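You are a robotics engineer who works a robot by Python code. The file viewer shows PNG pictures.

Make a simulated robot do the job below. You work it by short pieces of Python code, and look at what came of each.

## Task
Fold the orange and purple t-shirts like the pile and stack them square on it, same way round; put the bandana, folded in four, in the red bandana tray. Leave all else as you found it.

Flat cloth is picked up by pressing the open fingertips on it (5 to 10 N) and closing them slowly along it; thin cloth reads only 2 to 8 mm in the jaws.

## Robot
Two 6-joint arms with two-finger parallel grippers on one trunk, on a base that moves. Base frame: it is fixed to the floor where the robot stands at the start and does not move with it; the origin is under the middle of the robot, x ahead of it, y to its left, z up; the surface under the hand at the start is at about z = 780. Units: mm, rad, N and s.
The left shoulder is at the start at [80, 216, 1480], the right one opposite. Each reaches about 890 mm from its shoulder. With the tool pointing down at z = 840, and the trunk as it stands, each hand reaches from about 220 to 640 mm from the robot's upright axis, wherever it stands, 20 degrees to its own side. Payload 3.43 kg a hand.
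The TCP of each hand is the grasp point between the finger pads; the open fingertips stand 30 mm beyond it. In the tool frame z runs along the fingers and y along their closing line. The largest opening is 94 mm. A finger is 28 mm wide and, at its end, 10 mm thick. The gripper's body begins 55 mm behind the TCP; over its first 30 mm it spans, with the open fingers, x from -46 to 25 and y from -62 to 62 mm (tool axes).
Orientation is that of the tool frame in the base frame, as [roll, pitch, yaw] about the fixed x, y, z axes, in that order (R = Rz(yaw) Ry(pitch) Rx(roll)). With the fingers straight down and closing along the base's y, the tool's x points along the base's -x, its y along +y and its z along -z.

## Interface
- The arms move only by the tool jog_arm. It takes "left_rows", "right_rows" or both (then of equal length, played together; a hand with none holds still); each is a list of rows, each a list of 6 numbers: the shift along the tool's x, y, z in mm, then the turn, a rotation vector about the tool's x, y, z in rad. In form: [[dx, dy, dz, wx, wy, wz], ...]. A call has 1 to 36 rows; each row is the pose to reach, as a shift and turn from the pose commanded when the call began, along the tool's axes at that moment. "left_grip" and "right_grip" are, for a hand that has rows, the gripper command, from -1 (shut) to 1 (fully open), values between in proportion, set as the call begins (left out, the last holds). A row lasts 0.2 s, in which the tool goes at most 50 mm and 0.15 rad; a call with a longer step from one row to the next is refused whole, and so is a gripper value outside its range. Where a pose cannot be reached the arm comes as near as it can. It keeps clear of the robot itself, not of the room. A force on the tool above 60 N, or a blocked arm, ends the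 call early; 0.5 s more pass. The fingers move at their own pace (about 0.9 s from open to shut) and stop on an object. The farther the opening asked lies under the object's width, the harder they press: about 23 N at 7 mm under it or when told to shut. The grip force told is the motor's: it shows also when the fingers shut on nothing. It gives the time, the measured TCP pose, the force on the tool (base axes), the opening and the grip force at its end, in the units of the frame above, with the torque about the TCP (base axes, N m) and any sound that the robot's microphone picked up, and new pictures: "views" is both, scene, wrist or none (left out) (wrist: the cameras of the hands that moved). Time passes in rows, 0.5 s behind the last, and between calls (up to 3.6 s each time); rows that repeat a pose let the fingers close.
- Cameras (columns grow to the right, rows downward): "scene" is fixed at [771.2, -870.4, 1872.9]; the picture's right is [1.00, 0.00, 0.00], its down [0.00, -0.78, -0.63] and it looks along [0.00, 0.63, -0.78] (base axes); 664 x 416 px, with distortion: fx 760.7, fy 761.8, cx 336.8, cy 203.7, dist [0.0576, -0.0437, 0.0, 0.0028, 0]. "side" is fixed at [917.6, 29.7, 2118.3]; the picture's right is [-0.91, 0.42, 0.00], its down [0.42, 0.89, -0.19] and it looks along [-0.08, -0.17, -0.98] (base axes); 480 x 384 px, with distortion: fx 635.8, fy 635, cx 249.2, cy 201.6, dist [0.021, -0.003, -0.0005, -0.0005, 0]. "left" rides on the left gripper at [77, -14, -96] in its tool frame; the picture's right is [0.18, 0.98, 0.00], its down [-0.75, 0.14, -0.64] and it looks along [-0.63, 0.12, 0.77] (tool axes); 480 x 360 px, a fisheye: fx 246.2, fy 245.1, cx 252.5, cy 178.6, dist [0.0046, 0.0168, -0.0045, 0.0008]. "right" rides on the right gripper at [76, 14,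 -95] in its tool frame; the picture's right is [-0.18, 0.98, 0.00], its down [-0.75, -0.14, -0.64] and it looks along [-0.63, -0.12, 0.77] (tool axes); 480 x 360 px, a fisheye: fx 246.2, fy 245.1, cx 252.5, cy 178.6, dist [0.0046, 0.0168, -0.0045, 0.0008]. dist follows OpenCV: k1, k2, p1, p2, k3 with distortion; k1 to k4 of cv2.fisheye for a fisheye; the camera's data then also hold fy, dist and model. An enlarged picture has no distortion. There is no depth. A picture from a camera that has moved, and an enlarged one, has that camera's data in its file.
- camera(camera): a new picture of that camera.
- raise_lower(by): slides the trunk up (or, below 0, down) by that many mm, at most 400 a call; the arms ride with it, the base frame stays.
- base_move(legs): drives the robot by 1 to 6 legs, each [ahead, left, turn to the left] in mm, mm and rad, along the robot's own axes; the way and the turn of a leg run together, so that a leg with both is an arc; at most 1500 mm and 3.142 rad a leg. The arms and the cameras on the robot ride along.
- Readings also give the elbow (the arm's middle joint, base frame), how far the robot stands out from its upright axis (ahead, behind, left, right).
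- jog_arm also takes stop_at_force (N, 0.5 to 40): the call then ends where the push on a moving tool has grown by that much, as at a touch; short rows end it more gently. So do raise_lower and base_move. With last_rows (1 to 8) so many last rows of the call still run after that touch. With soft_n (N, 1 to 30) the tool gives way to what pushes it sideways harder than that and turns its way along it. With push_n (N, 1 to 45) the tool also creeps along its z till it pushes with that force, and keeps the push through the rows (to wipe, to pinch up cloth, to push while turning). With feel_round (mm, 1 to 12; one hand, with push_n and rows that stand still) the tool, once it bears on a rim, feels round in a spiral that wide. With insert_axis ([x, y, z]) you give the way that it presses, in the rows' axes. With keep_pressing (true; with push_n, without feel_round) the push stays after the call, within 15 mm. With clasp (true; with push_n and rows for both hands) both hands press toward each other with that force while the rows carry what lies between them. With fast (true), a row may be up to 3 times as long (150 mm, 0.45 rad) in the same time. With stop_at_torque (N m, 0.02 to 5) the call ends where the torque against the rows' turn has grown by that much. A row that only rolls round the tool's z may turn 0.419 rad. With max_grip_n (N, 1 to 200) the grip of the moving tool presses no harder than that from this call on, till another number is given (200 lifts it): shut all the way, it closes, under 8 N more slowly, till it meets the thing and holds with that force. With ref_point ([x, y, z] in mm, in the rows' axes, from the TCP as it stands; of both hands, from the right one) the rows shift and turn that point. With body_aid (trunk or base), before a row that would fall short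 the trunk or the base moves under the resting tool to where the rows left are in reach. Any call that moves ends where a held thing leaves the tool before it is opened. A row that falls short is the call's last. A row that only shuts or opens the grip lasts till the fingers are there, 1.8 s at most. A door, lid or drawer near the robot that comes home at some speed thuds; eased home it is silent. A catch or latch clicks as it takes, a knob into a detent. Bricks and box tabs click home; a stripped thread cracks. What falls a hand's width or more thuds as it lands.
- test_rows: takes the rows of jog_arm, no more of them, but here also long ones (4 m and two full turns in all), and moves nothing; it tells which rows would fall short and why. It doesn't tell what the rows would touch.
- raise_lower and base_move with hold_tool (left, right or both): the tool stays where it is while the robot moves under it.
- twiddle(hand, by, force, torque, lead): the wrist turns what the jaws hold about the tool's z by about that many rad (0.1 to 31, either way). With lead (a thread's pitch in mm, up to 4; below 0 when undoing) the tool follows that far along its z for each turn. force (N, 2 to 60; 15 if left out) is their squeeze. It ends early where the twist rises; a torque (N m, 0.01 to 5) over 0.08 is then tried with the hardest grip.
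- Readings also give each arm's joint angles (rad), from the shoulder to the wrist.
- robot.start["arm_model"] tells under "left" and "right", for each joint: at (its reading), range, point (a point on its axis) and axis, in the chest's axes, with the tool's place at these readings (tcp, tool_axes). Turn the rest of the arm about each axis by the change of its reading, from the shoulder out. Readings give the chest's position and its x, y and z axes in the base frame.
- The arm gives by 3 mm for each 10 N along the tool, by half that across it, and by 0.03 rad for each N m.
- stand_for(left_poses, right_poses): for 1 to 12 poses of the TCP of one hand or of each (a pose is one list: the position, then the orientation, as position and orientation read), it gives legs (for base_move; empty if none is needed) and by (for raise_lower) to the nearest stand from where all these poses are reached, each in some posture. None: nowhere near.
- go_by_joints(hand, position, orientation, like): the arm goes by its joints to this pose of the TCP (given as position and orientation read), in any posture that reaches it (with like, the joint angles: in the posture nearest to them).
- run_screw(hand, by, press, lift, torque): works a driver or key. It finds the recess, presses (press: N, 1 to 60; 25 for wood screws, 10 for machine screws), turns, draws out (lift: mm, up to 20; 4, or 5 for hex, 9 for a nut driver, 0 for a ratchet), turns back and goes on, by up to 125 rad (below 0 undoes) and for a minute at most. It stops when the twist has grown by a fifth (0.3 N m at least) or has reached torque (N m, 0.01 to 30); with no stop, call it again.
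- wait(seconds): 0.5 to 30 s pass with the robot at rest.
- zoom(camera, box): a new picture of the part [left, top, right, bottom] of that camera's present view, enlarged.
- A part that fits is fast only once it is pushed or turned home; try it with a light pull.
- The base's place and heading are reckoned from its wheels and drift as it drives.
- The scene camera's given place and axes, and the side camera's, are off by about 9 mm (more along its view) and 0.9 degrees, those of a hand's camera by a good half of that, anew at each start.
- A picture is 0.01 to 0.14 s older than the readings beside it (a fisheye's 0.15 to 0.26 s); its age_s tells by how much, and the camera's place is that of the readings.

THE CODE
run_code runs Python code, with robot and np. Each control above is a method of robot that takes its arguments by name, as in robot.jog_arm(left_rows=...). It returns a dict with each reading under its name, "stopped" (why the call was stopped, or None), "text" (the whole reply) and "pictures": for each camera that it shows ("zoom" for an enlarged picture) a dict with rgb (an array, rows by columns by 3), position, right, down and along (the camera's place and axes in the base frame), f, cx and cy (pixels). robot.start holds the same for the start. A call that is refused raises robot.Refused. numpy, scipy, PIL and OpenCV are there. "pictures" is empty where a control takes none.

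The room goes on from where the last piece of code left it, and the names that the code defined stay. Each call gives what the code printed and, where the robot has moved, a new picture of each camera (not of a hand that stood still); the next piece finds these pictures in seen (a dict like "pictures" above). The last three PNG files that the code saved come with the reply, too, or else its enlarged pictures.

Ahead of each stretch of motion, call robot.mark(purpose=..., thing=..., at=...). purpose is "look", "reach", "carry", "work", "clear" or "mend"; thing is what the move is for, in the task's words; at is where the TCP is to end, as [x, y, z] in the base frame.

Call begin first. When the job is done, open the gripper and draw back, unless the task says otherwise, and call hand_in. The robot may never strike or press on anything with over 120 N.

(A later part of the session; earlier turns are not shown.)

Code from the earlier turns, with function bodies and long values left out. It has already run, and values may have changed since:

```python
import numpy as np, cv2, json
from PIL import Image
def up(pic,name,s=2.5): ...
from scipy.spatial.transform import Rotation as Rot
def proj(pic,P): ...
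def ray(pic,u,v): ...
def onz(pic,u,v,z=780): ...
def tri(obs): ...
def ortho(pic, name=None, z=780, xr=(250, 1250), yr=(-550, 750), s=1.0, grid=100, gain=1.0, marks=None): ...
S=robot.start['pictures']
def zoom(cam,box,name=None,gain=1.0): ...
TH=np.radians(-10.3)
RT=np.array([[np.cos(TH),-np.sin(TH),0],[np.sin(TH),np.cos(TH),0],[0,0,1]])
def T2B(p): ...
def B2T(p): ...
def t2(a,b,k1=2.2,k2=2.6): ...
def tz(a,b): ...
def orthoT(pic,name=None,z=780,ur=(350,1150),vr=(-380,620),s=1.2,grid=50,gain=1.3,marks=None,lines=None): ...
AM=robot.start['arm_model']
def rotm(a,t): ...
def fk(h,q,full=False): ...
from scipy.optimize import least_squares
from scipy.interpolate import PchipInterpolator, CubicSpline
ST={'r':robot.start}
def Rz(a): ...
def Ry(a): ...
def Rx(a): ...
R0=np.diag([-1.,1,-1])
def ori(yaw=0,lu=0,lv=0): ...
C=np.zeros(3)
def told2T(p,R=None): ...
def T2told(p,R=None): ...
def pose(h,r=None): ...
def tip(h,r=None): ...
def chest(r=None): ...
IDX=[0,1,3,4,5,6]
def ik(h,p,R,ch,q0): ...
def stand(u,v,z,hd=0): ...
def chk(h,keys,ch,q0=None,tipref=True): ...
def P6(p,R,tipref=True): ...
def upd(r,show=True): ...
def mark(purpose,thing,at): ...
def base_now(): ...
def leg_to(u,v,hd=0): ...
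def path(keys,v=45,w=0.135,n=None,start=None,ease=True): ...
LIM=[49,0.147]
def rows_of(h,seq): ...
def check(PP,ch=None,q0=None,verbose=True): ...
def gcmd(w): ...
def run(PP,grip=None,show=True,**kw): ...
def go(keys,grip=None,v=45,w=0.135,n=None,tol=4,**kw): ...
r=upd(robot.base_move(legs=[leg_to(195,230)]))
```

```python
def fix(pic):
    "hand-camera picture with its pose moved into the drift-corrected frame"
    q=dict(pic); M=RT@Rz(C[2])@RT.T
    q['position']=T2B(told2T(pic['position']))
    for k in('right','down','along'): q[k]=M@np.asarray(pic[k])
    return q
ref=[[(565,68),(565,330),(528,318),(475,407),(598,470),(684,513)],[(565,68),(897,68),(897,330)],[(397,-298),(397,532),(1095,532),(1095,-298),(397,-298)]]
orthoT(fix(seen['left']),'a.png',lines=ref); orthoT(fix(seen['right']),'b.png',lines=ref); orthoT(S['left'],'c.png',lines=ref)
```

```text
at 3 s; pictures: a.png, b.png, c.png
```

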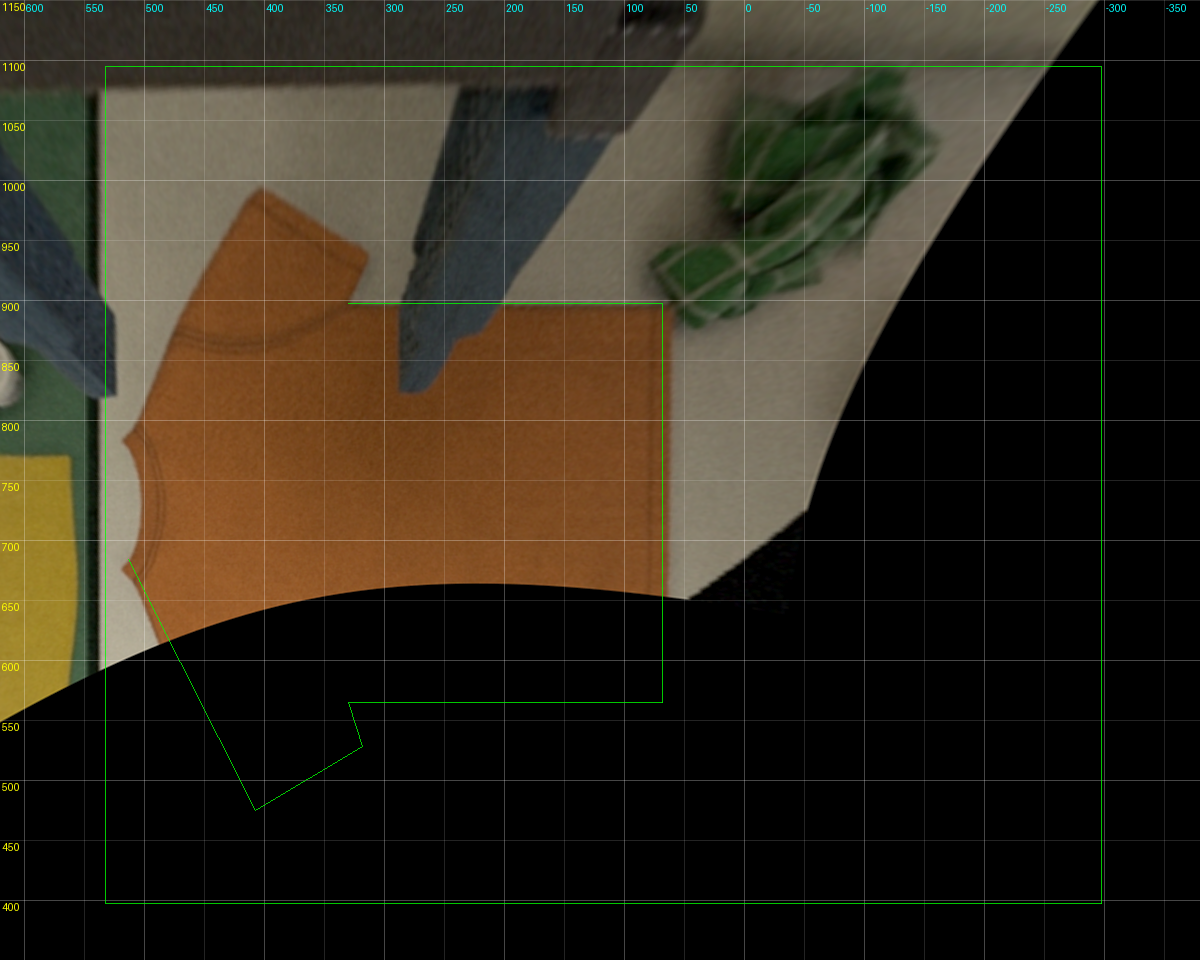

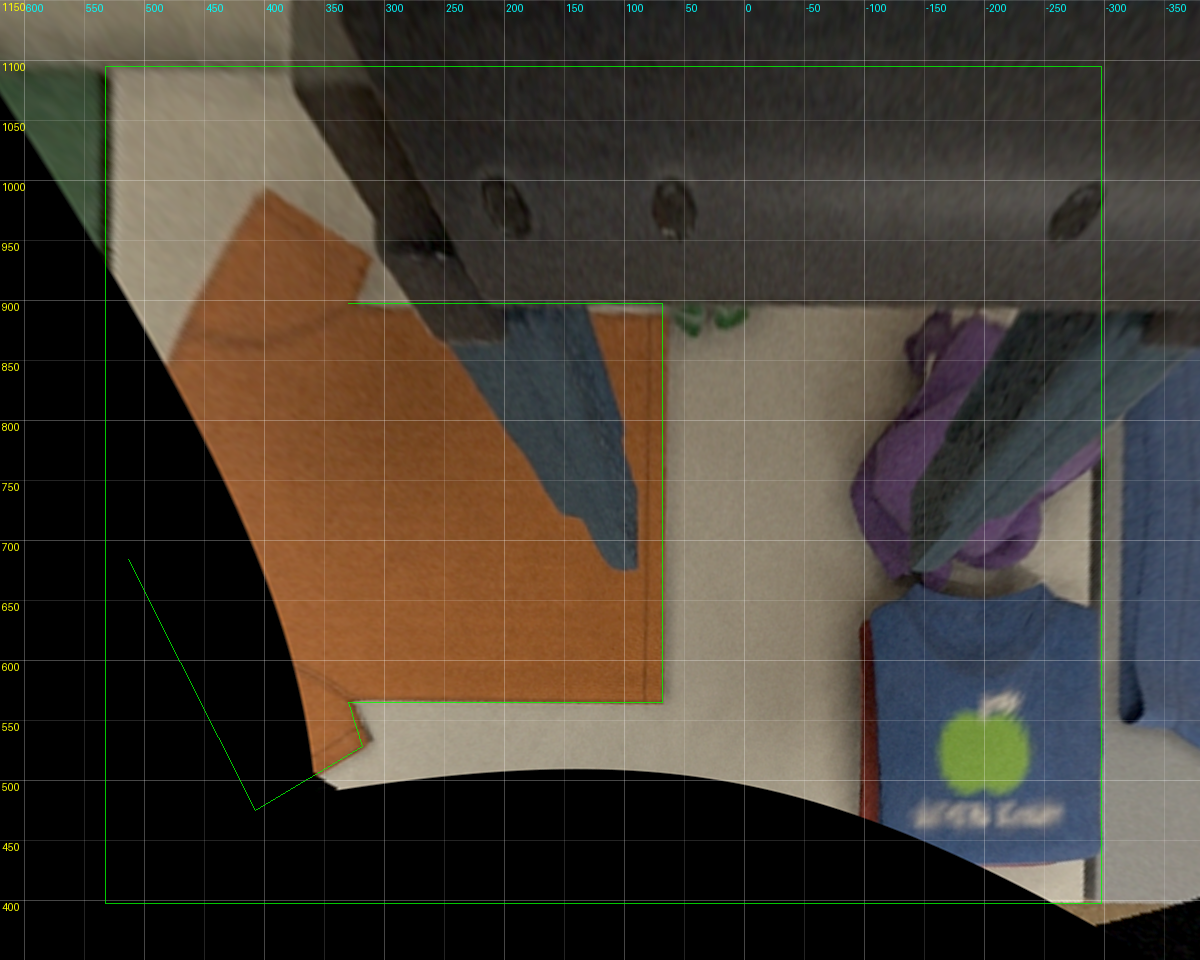

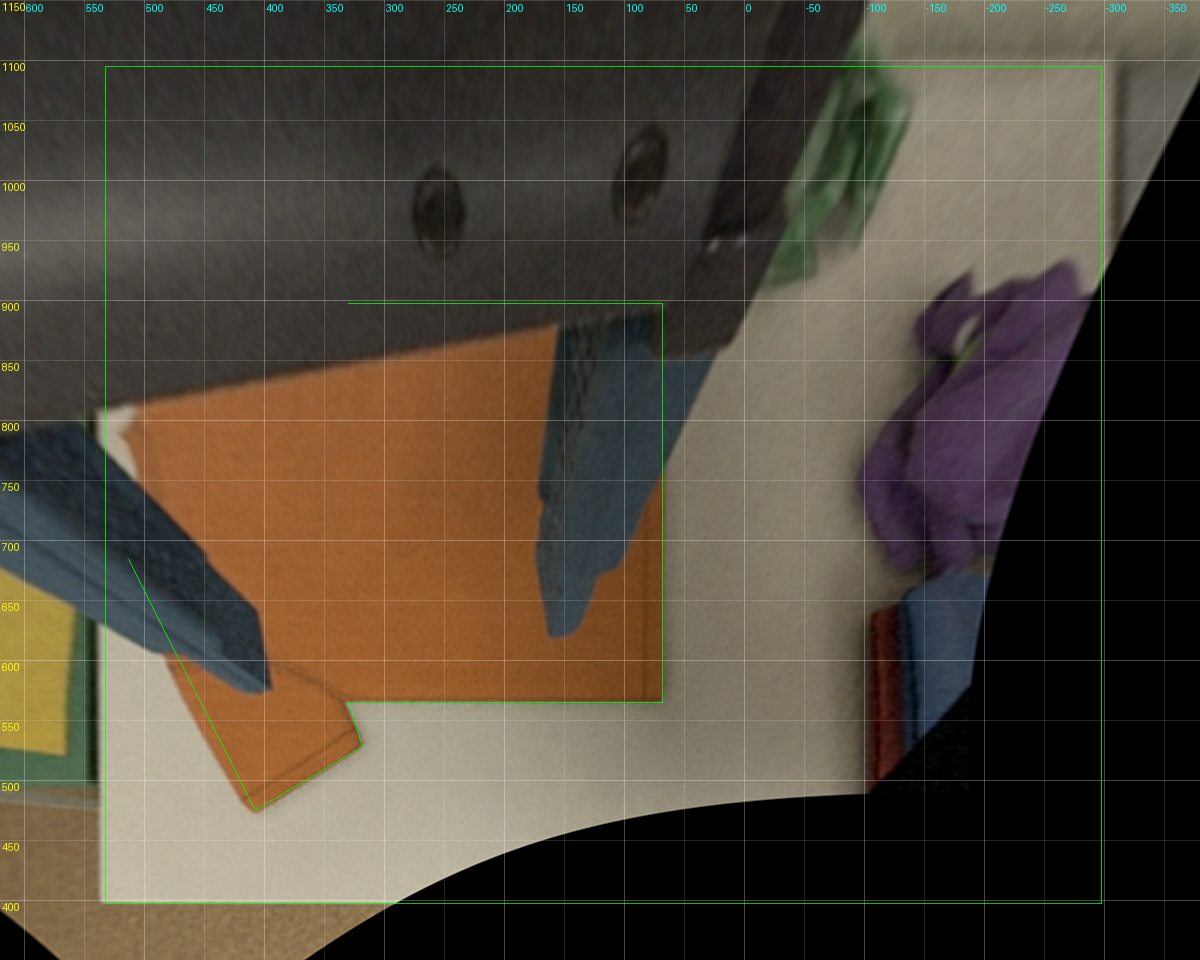

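```python
mark('reach','orange t-shirt',[510,402,822])
r=go({'left':[([560,400,850],ori(-70)),([510,402,793],ori(-90))],'right':[([590,70,850],ori(70)),([592,86,793],ori(90))]},grip={'left':40,'right':40})
```

```text
left rows 13 max err 0.0 at 4 elbow zmin 1116 qmin [-0.19 -0.25  1.51 -0.   -1.84 -1.39] qmax [-0.15  0.33  1.74  0.   -1.39  0.08]
right rows 13 max err 0.0 at 11 elbow zmin 1115 qmin [-0.2  -0.1   1.44 -0.   -1.98 -1.36] qmax [ 0.06 -0.04  2.06  0.   -1.41 -0.13]
min wrist dist 327, tcp dist 326
t=5.9 stop=None
 left tip [511.1 402.9 792. ] z-axis [-0.  0. -1.] y-axis [ 1. -0. -0.] F [ 0.8 -0.5  0.6] w 40.0 gf 0.2
 right tip [593.3  87.7 792.8] z-axis [-0.  0. -1.] y-axis [-1. -0.  0.] F [0.2 0.1 1.1] w 40.3 gf 0.1
at 6 s; pictures: scene, right, left, side
```

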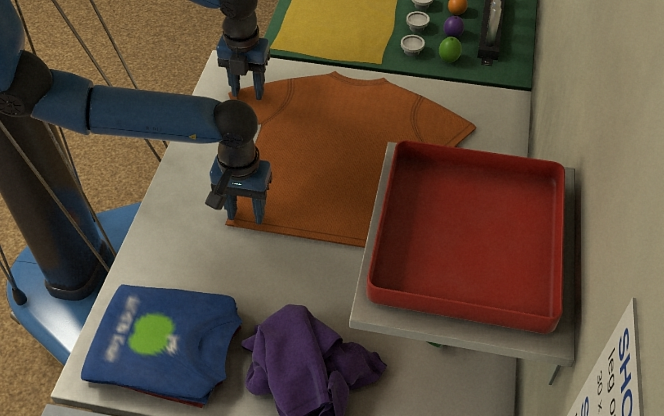

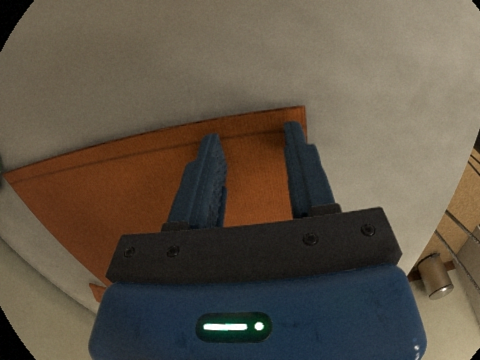

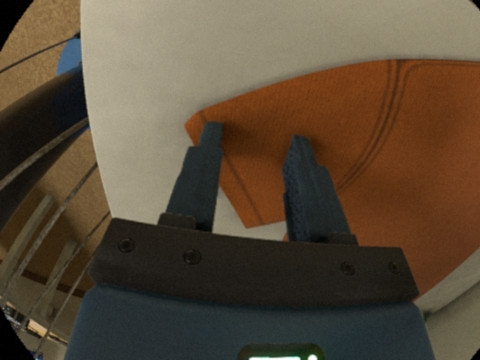

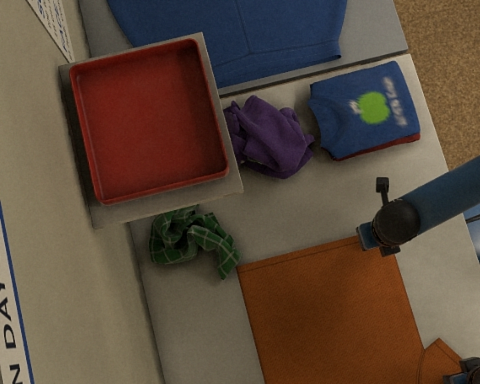

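```python
def foot(h,z=None):
    p,R=pose(h); w=ST['r'][h+'_gripper_width']; t=p+30*R[:,2]; L=[]
    for s in(-1,1):
        L.append([t+R[:,0]*a+R[:,1]*s*b for a,b in[(-14,w/2),(14,w/2),(14,w/2+10),(-14,w/2+10),(-14,w/2)]])
    return L
def near(h,name,z=782,half=110,pic=None,s=4,**k):
    t=tip(h); orthoT(fix(pic or seen[h]),name,z=z,ur=(t[0]-half,t[0]+half),vr=(t[1]-half,t[1]+half),s=s,grid=20,lines=foot(h),**k)
near('left','a.png'); near('right','b.png')
```

```text
at 6 s; pictures: a.png, b.png
```

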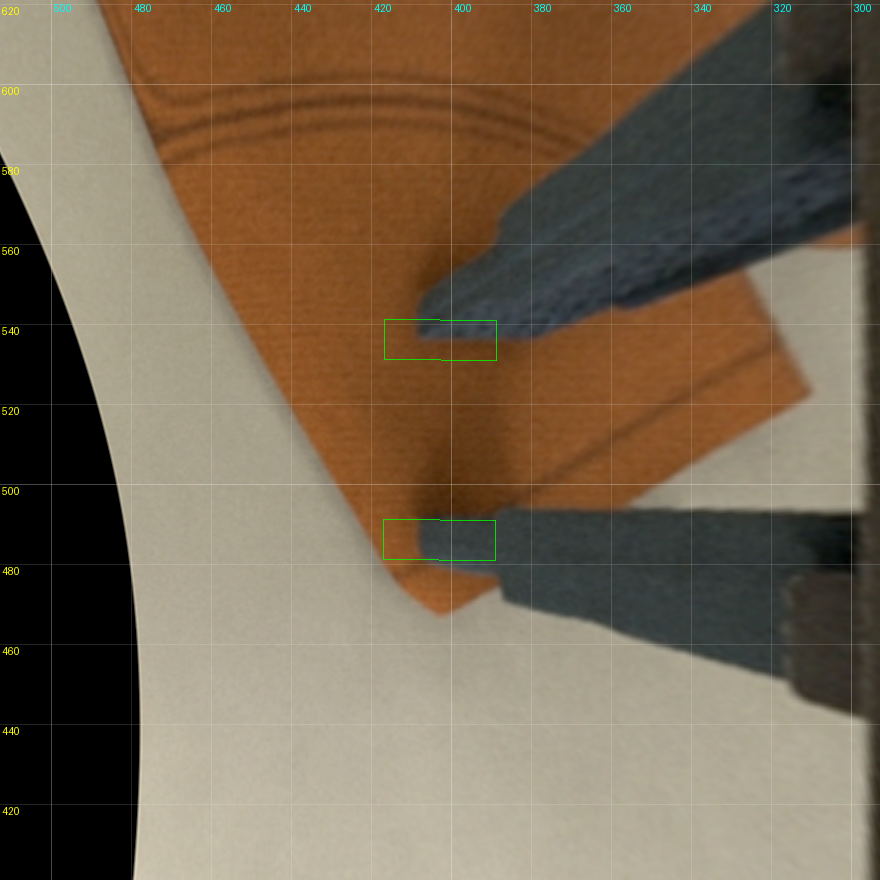

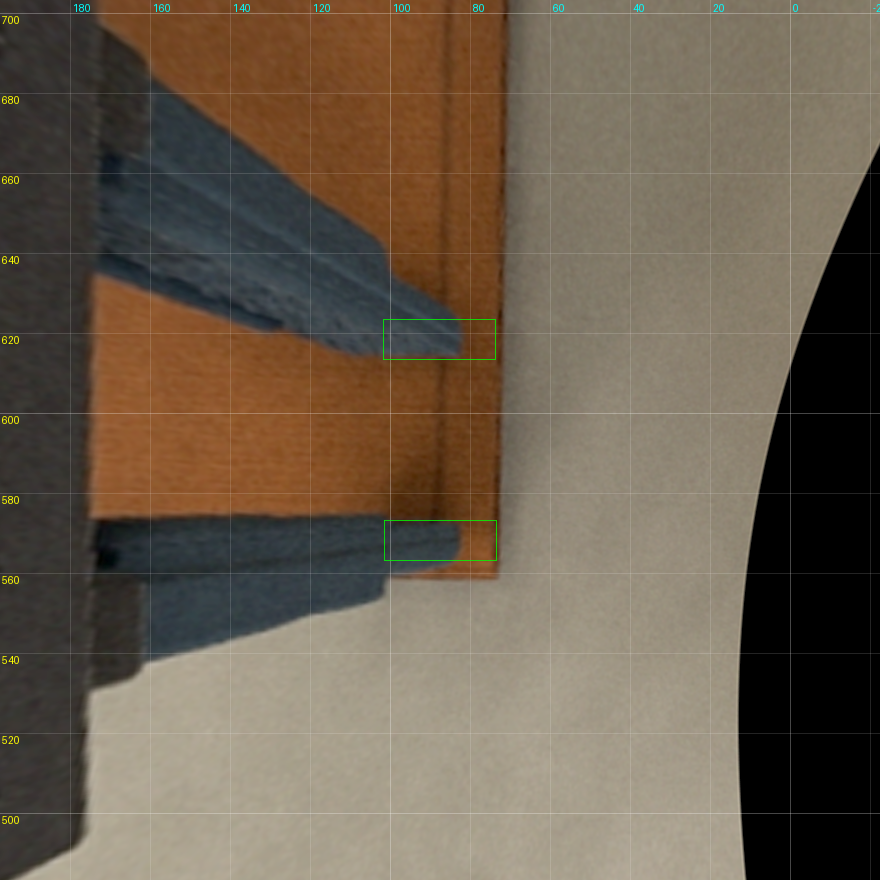

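```python
C[0]=5
def press(T,F=7,n=5,**kw):
    PP={}
    for h,p in T.items():
        R=pose(h)[1]; t0=tip(h); p=np.array(p,float)
        PP[h]=[((t0+(p-t0)*min(1,(i+1)/2))-30*R[:,2],R) for i in range(n)]
    return run(PP,push_n=F,**kw)
def shut(hs,F=7,n=6,mg=22,**kw):
    a={h+'_rows':[[0]*6]*n for h in hs}; a.update({h+'_grip':-1 for h in hs})
    if F: a['push_n']=F
    return upd(robot.jog_arm(**a,max_grip_n=mg,**kw))
mark('reach','orange t-shirt',[508,402,812])
r=press({'left':[508,402,786],'right':[592,87,786]}); print(r['text'][:300])
r=shut(['left','right']); print(r['text'])
```

```text
t=7.2 stop=None
 left tip [508.8 402.5 782.7] z-axis [ 0.  0. -1.] y-axis [1. 0. 0.] F [ 2.9 -0.3  6.8] w 40.0 gf 0.0
 right tip [592.1  86.5 782.6] z-axis [-0.  0. -1.] y-axis [-1. -0.  0.] F [0.2 0.1 5.7] w 40.0 gf 0.0
time_s: 7.2
left_position: [567.6, 305.8, 812.7]
left_orientation: [-3.142, -0.003, 1.393]
left_ft_force: [2.8, -0.8, 6.8]
left_mean force: [2.34, -0.63, 7.04]
left_wrist_torque: [0.15, 0.01, 0.15]
left_gripper_width: 40.0
left_finger_force: 0.0
left_joint angles: [-0.206, -0.265, 0.0, 1.625, -0.003
t=13.6 stop=None
 left tip [508.1 402.1 782.8] z-axis [-0. -0. -1.] y-axis [ 1.  0. -0.] F [ 1.2 -1.7  6.6] w 4.3 gf 23.0
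 right tip [592.2  86.7 782.4] z-axis [-0.   -0.01 -1.  ] y-axis [-1. -0.  0.] F [-0.8  1.1  7.3] w 4.3 gf 8.1
time_s: 13.6
left_position: [567.0, 305.8, 812.8]
left_orientation: [-3.14, 0.004, 1.395]
left_ft_force: [0.9, -1.9, 6.6]
left_mean force: [1.17, -1.68, 6.92]
left_wrist_torque: [0.14, -0.09, 0.06]
left_gripper_width: 4.3
left_finger_force: 23.0
left_joint angles: [-0.201, -0.264, 0.0, 1.625, 0.003, -1.363, -1.379]
left_elbow: [286.0, 416.0, 1120.0]
right_position: [593.3, -19.5, 812.4]
right_orientation: [3.14, -0.005, -1.749]
right_ft_force: [-0.6, 1.2, 7.3]
right_mean force: [-0.5, 1.24, 7.17]
right_wrist_torque: [-0.21, 0.21, 0.03]
right_gripper_width: 4.3
right_finger_force: 8.1
right_joint angles: [-0.206, -0.042, 0.0, 1.414, -0.005, -1.375, -1.354]
right_elbow: [291.0, -30.0, 1116.0]
left joints allow a turn about the tool's z of: [1.571, -4.363]
right joints allow a turn about the tool's z of: [4.363, -1.571]
trunk travel left (down, up): [-811.0, 29.0]
robot x, y, heading: [228.0, 191.9, -0.166]
stands out: [450.0, 350.0, 350.0, 350.0]
chest position: [224.8, 195.4, 1479.7]
chest axes: [[0.9859, -0.1676, 0.0009], [0.1676, 0.9859, -0.0001], [-0.0009, 0.0002, 1.0]]
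at 14 s; pictures: scene, right, left, side
```

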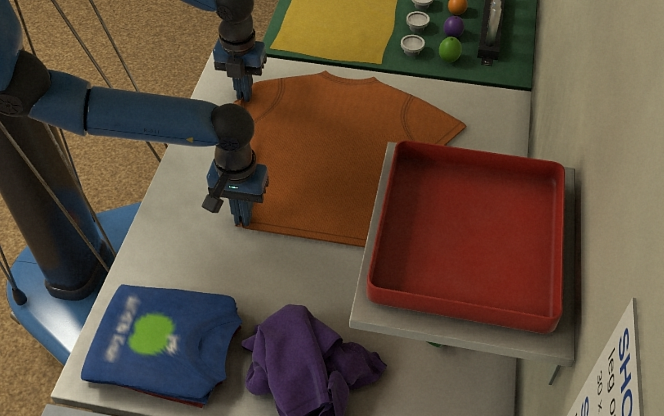

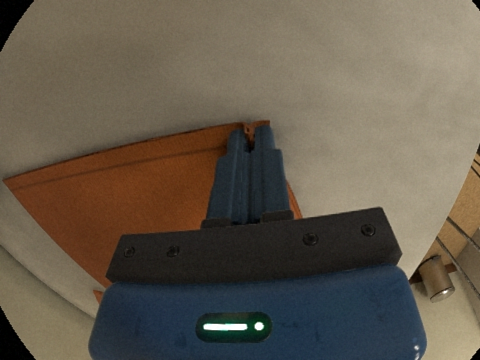

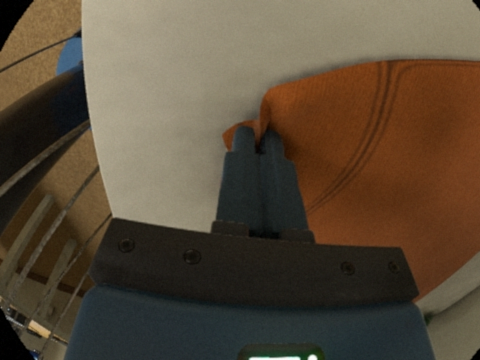

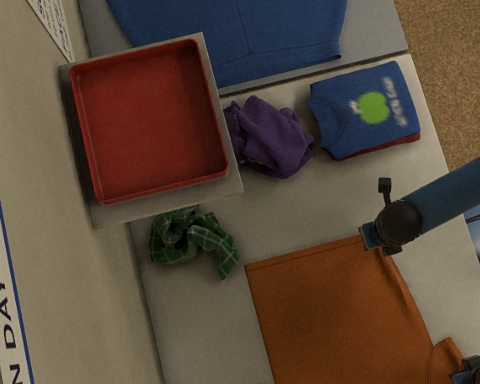

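```python
_=zoom('right',[190,80,310,170],'a.png',1.5); _=zoom('left',[200,70,320,160],'b.png',1.5)
def both(name,z=782,ur=(350,1100),vr=(-320,570),s=1.3,**k):
    a=orthoT(seen['scene'],'_1.png',z=z,ur=ur,vr=vr,s=s*0.62,**k); b=orthoT(seen['side'],'_2.png',z=z,ur=ur,vr=vr,s=s*0.62,**k)
    A=Image.open('_1.png'); B=Image.open('_2.png'); I=Image.new('RGB',(A.width*2+6,A.height)); I.paste(A,(0,0)); I.paste(B,(A.width+6,0))
    import os; os.remove('_1.png'); os.remove('_2.png'); I.save(name)
both('c.png')
```

```text
at 14 s; pictures: a.png, b.png, c.png
```

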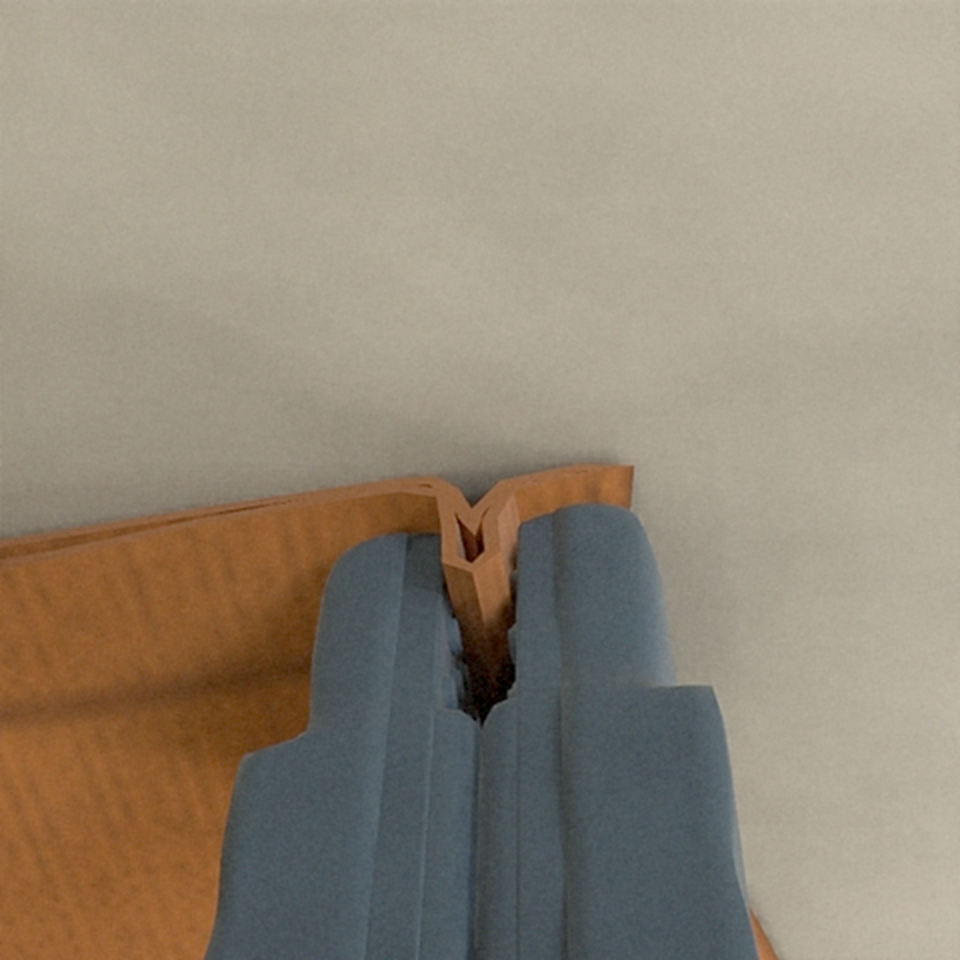

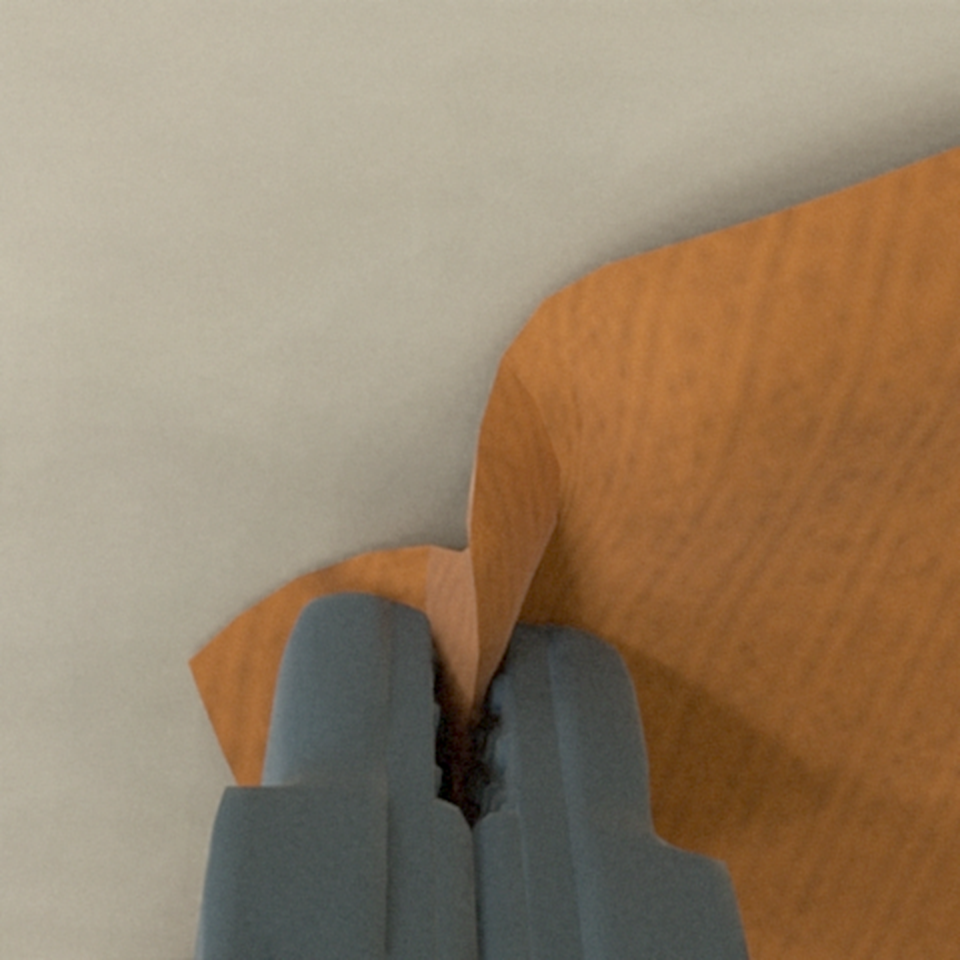

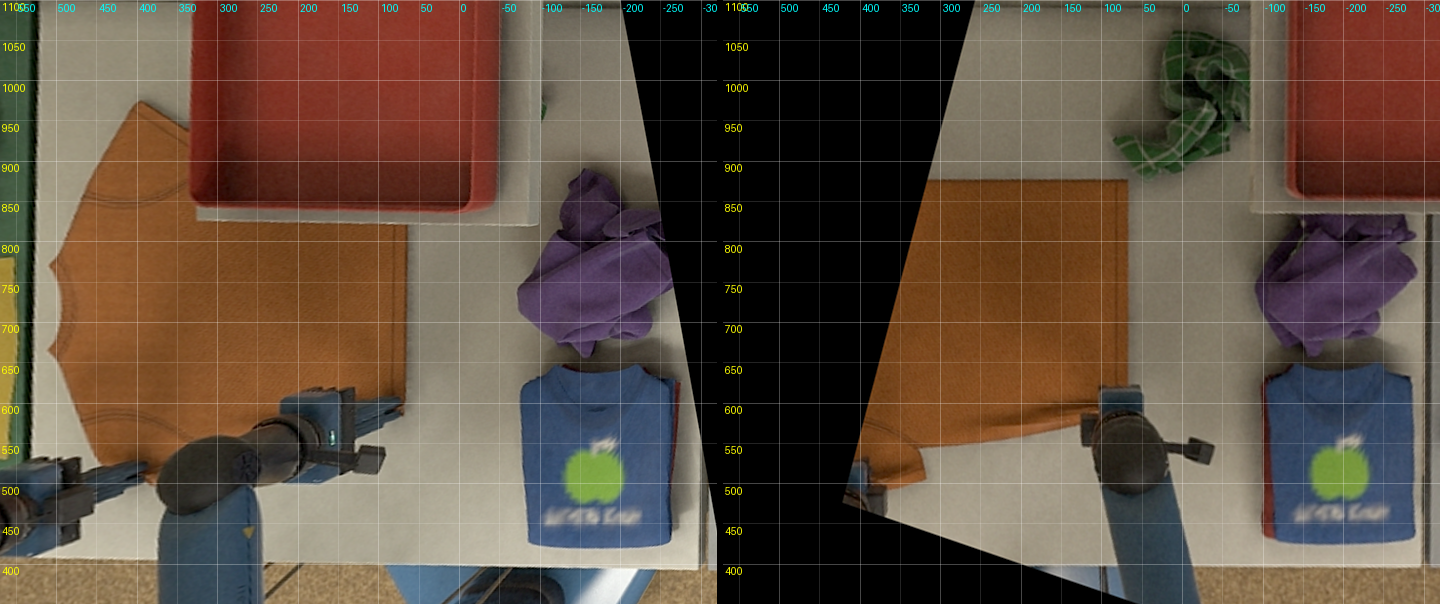

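```python
mark('work','orange t-shirt',[664,402,823])
KL=[([490,402,790],ori(-90)),([428,402,792],ori(-90)),([478,402,845],ori(-90,2)),([560,402,885],ori(-90,10)),([625,402,845],ori(-90,18)),([653,402,796],ori(-90,22))]
KR=[([574,87,790],ori(90)),([512,87,792],ori(90)),([533,87,808],ori(90,2)),([565,87,826],ori(90,10)),([574,87,815],ori(90,18)),([571,87,795],ori(90,22))]
r=go({'left':KL,'right':KR},v=24)
```

```text
left rows 18 max err 0.0 at 9 elbow zmin 1116 qmin [-0.3  -0.47  0.69  0.   -1.87 -1.48] qmax [-0.11  0.47  1.9   0.04 -1.32 -1.28]
right rows 18 max err 0.0 at 16 elbow zmin 1116 qmin [-0.27 -0.26  1.16 -0.   -1.73 -1.4 ] qmax [-0.17  0.16  1.65  0.07 -1.39 -1.29]
min wrist dist 320, tcp dist 320
t=17.8 stop=None
 left tip [652.5 401.6 794. ] z-axis [-0.37  0.01 -0.93] y-axis [ 0.93  0.   -0.37] F [ 1.7 -0.2  2.2] w 4.0 gf 23.2
 right tip [570.6  87.  792.4] z-axis [-0.37  0.   -0.93] y-axis [-0.93 -0.    0.37] F [ 1.2 -0.6  1.2] w 4.3 gf 6.9
at 18 s; pictures: scene, right, left, side
```

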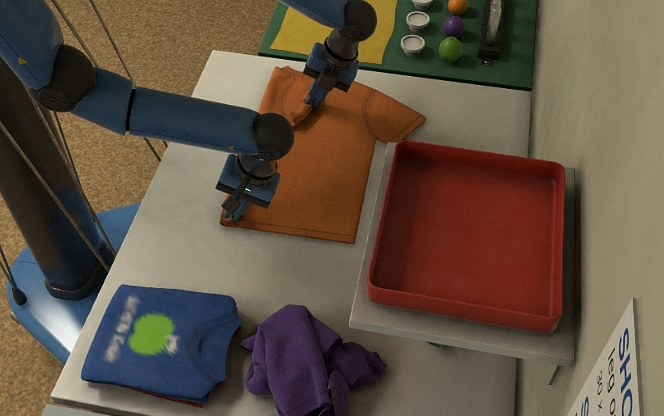

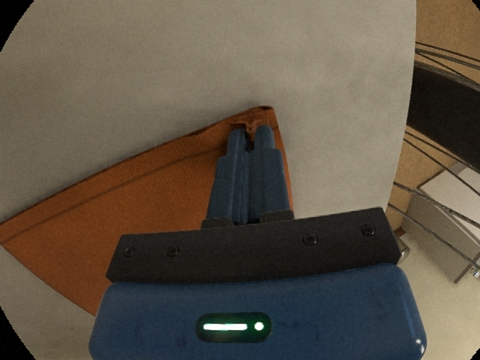

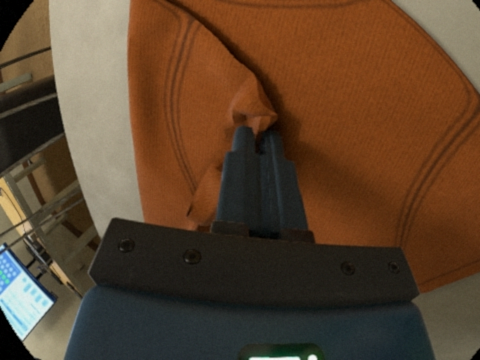

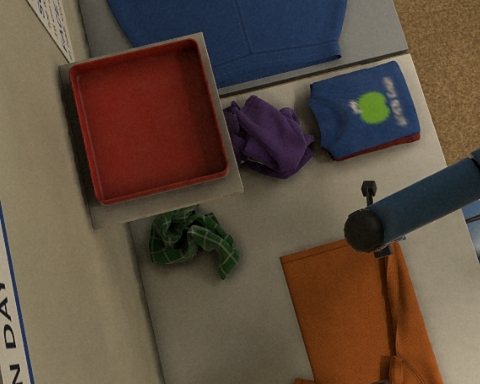

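```python
zs=zoom('scene',[200,50,440,260],'a.png',1.4); _=zoom('side',[270,215,460,384],'b.png',1.4)
both('c.png',ur=(400,950),vr=(0,560),s=2.1)
```

```text
at 18 s; pictures: a.png, b.png, c.png
```

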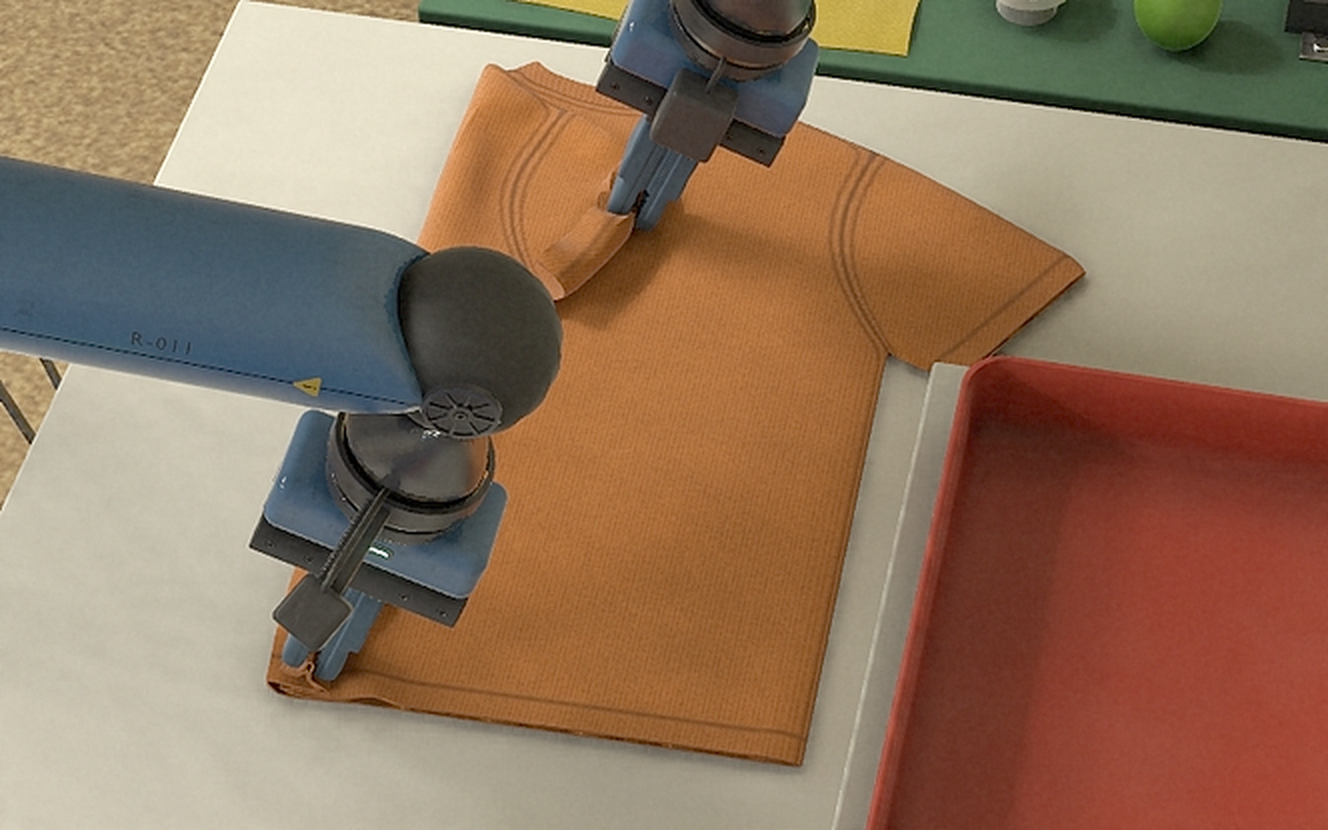

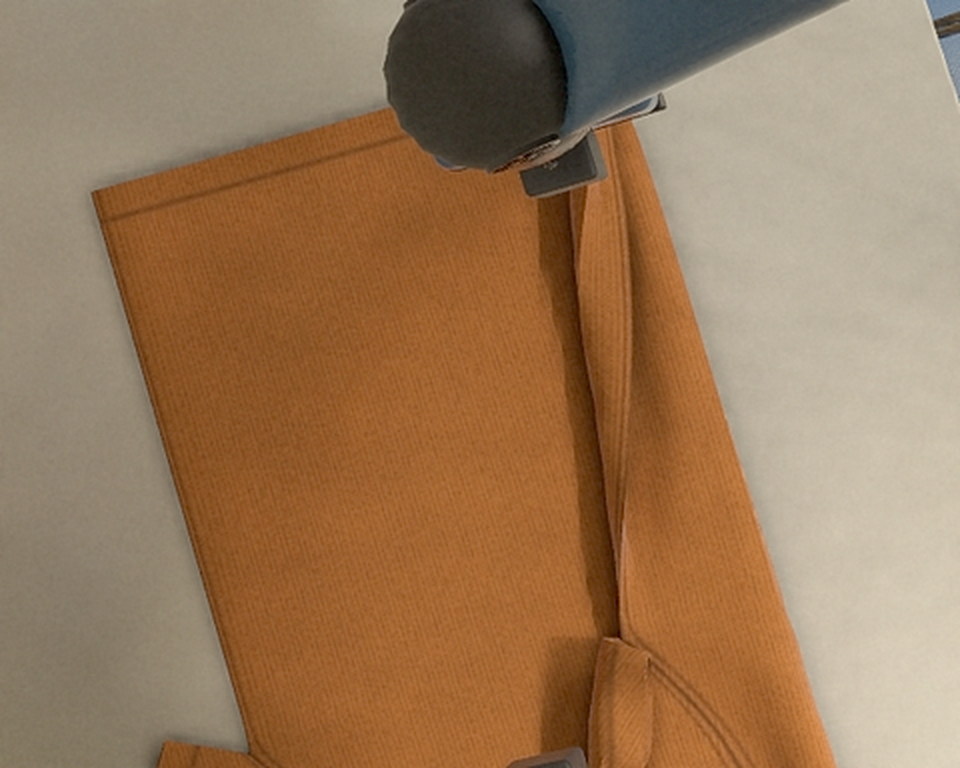

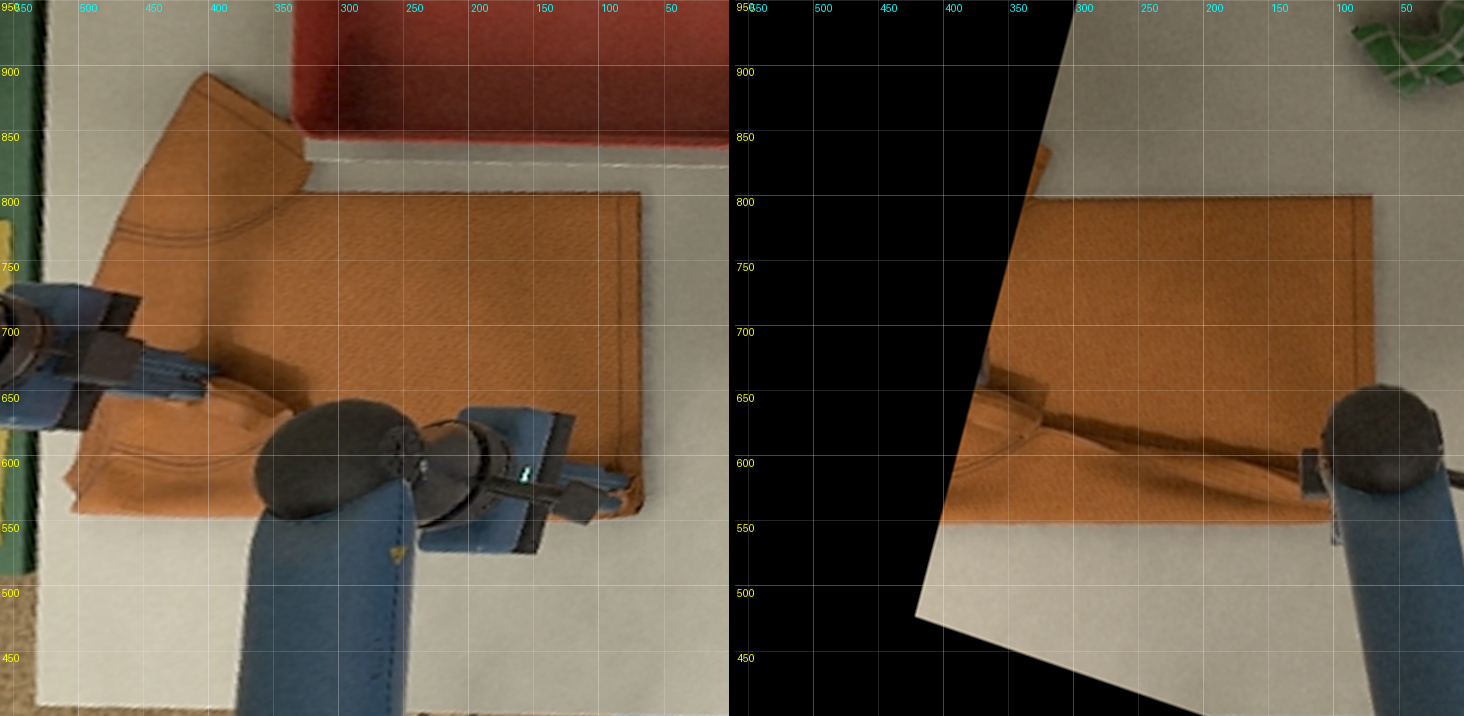

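```python
mark('clear','orange t-shirt',[672,402,826])
r=go({'left':[([655,402,797],ori(-90,20)),([668,402,797],ori(-90,10))],'right':[([573,87,796],ori(90,20)),([586,87,796],ori(90,10))]},grip={'left':30,'right':30},v=6,w=0.06,max_grip_n=200)
zs=zoom('scene',[200,50,440,260],'a.png',1.4);_=zoom('right',[170,60,330,180],'b.png',1.5); _=zoom('left',[170,60,330,180],'c.png',1.5)
```

```text
left rows 5 max err 0.0 at 1 elbow zmin 1146 qmin [-0.12  0.31  0.74  0.02 -1.55 -1.48] qmax [-0.11  0.44  1.    0.03 -1.49 -1.47]
right rows 5 max err 0.0 at 3 elbow zmin 1120 qmin [-0.18  0.04  1.19  0.03 -1.69 -1.4 ] qmax [-0.17  0.14  1.35  0.06 -1.57 -1.38]
min wrist dist 325, tcp dist 325
t=19.2 stop=None
 left tip [668.2 402.2 797.4] z-axis [-0.18 -0.   -0.98] y-axis [ 0.98 -0.   -0.18] F [-0.8  1.6 -0.4] w 30.2 gf 0.1
 right tip [585.7  86.8 796.1] z-axis [-0.18 -0.   -0.98] y-axis [-0.98  0.    0.18] F [ 1.3 -0.6  0.1] w 30.2 gf 0.1
at 19 s; pictures: scene, right, left, side, a.png, b.png, c.png
```

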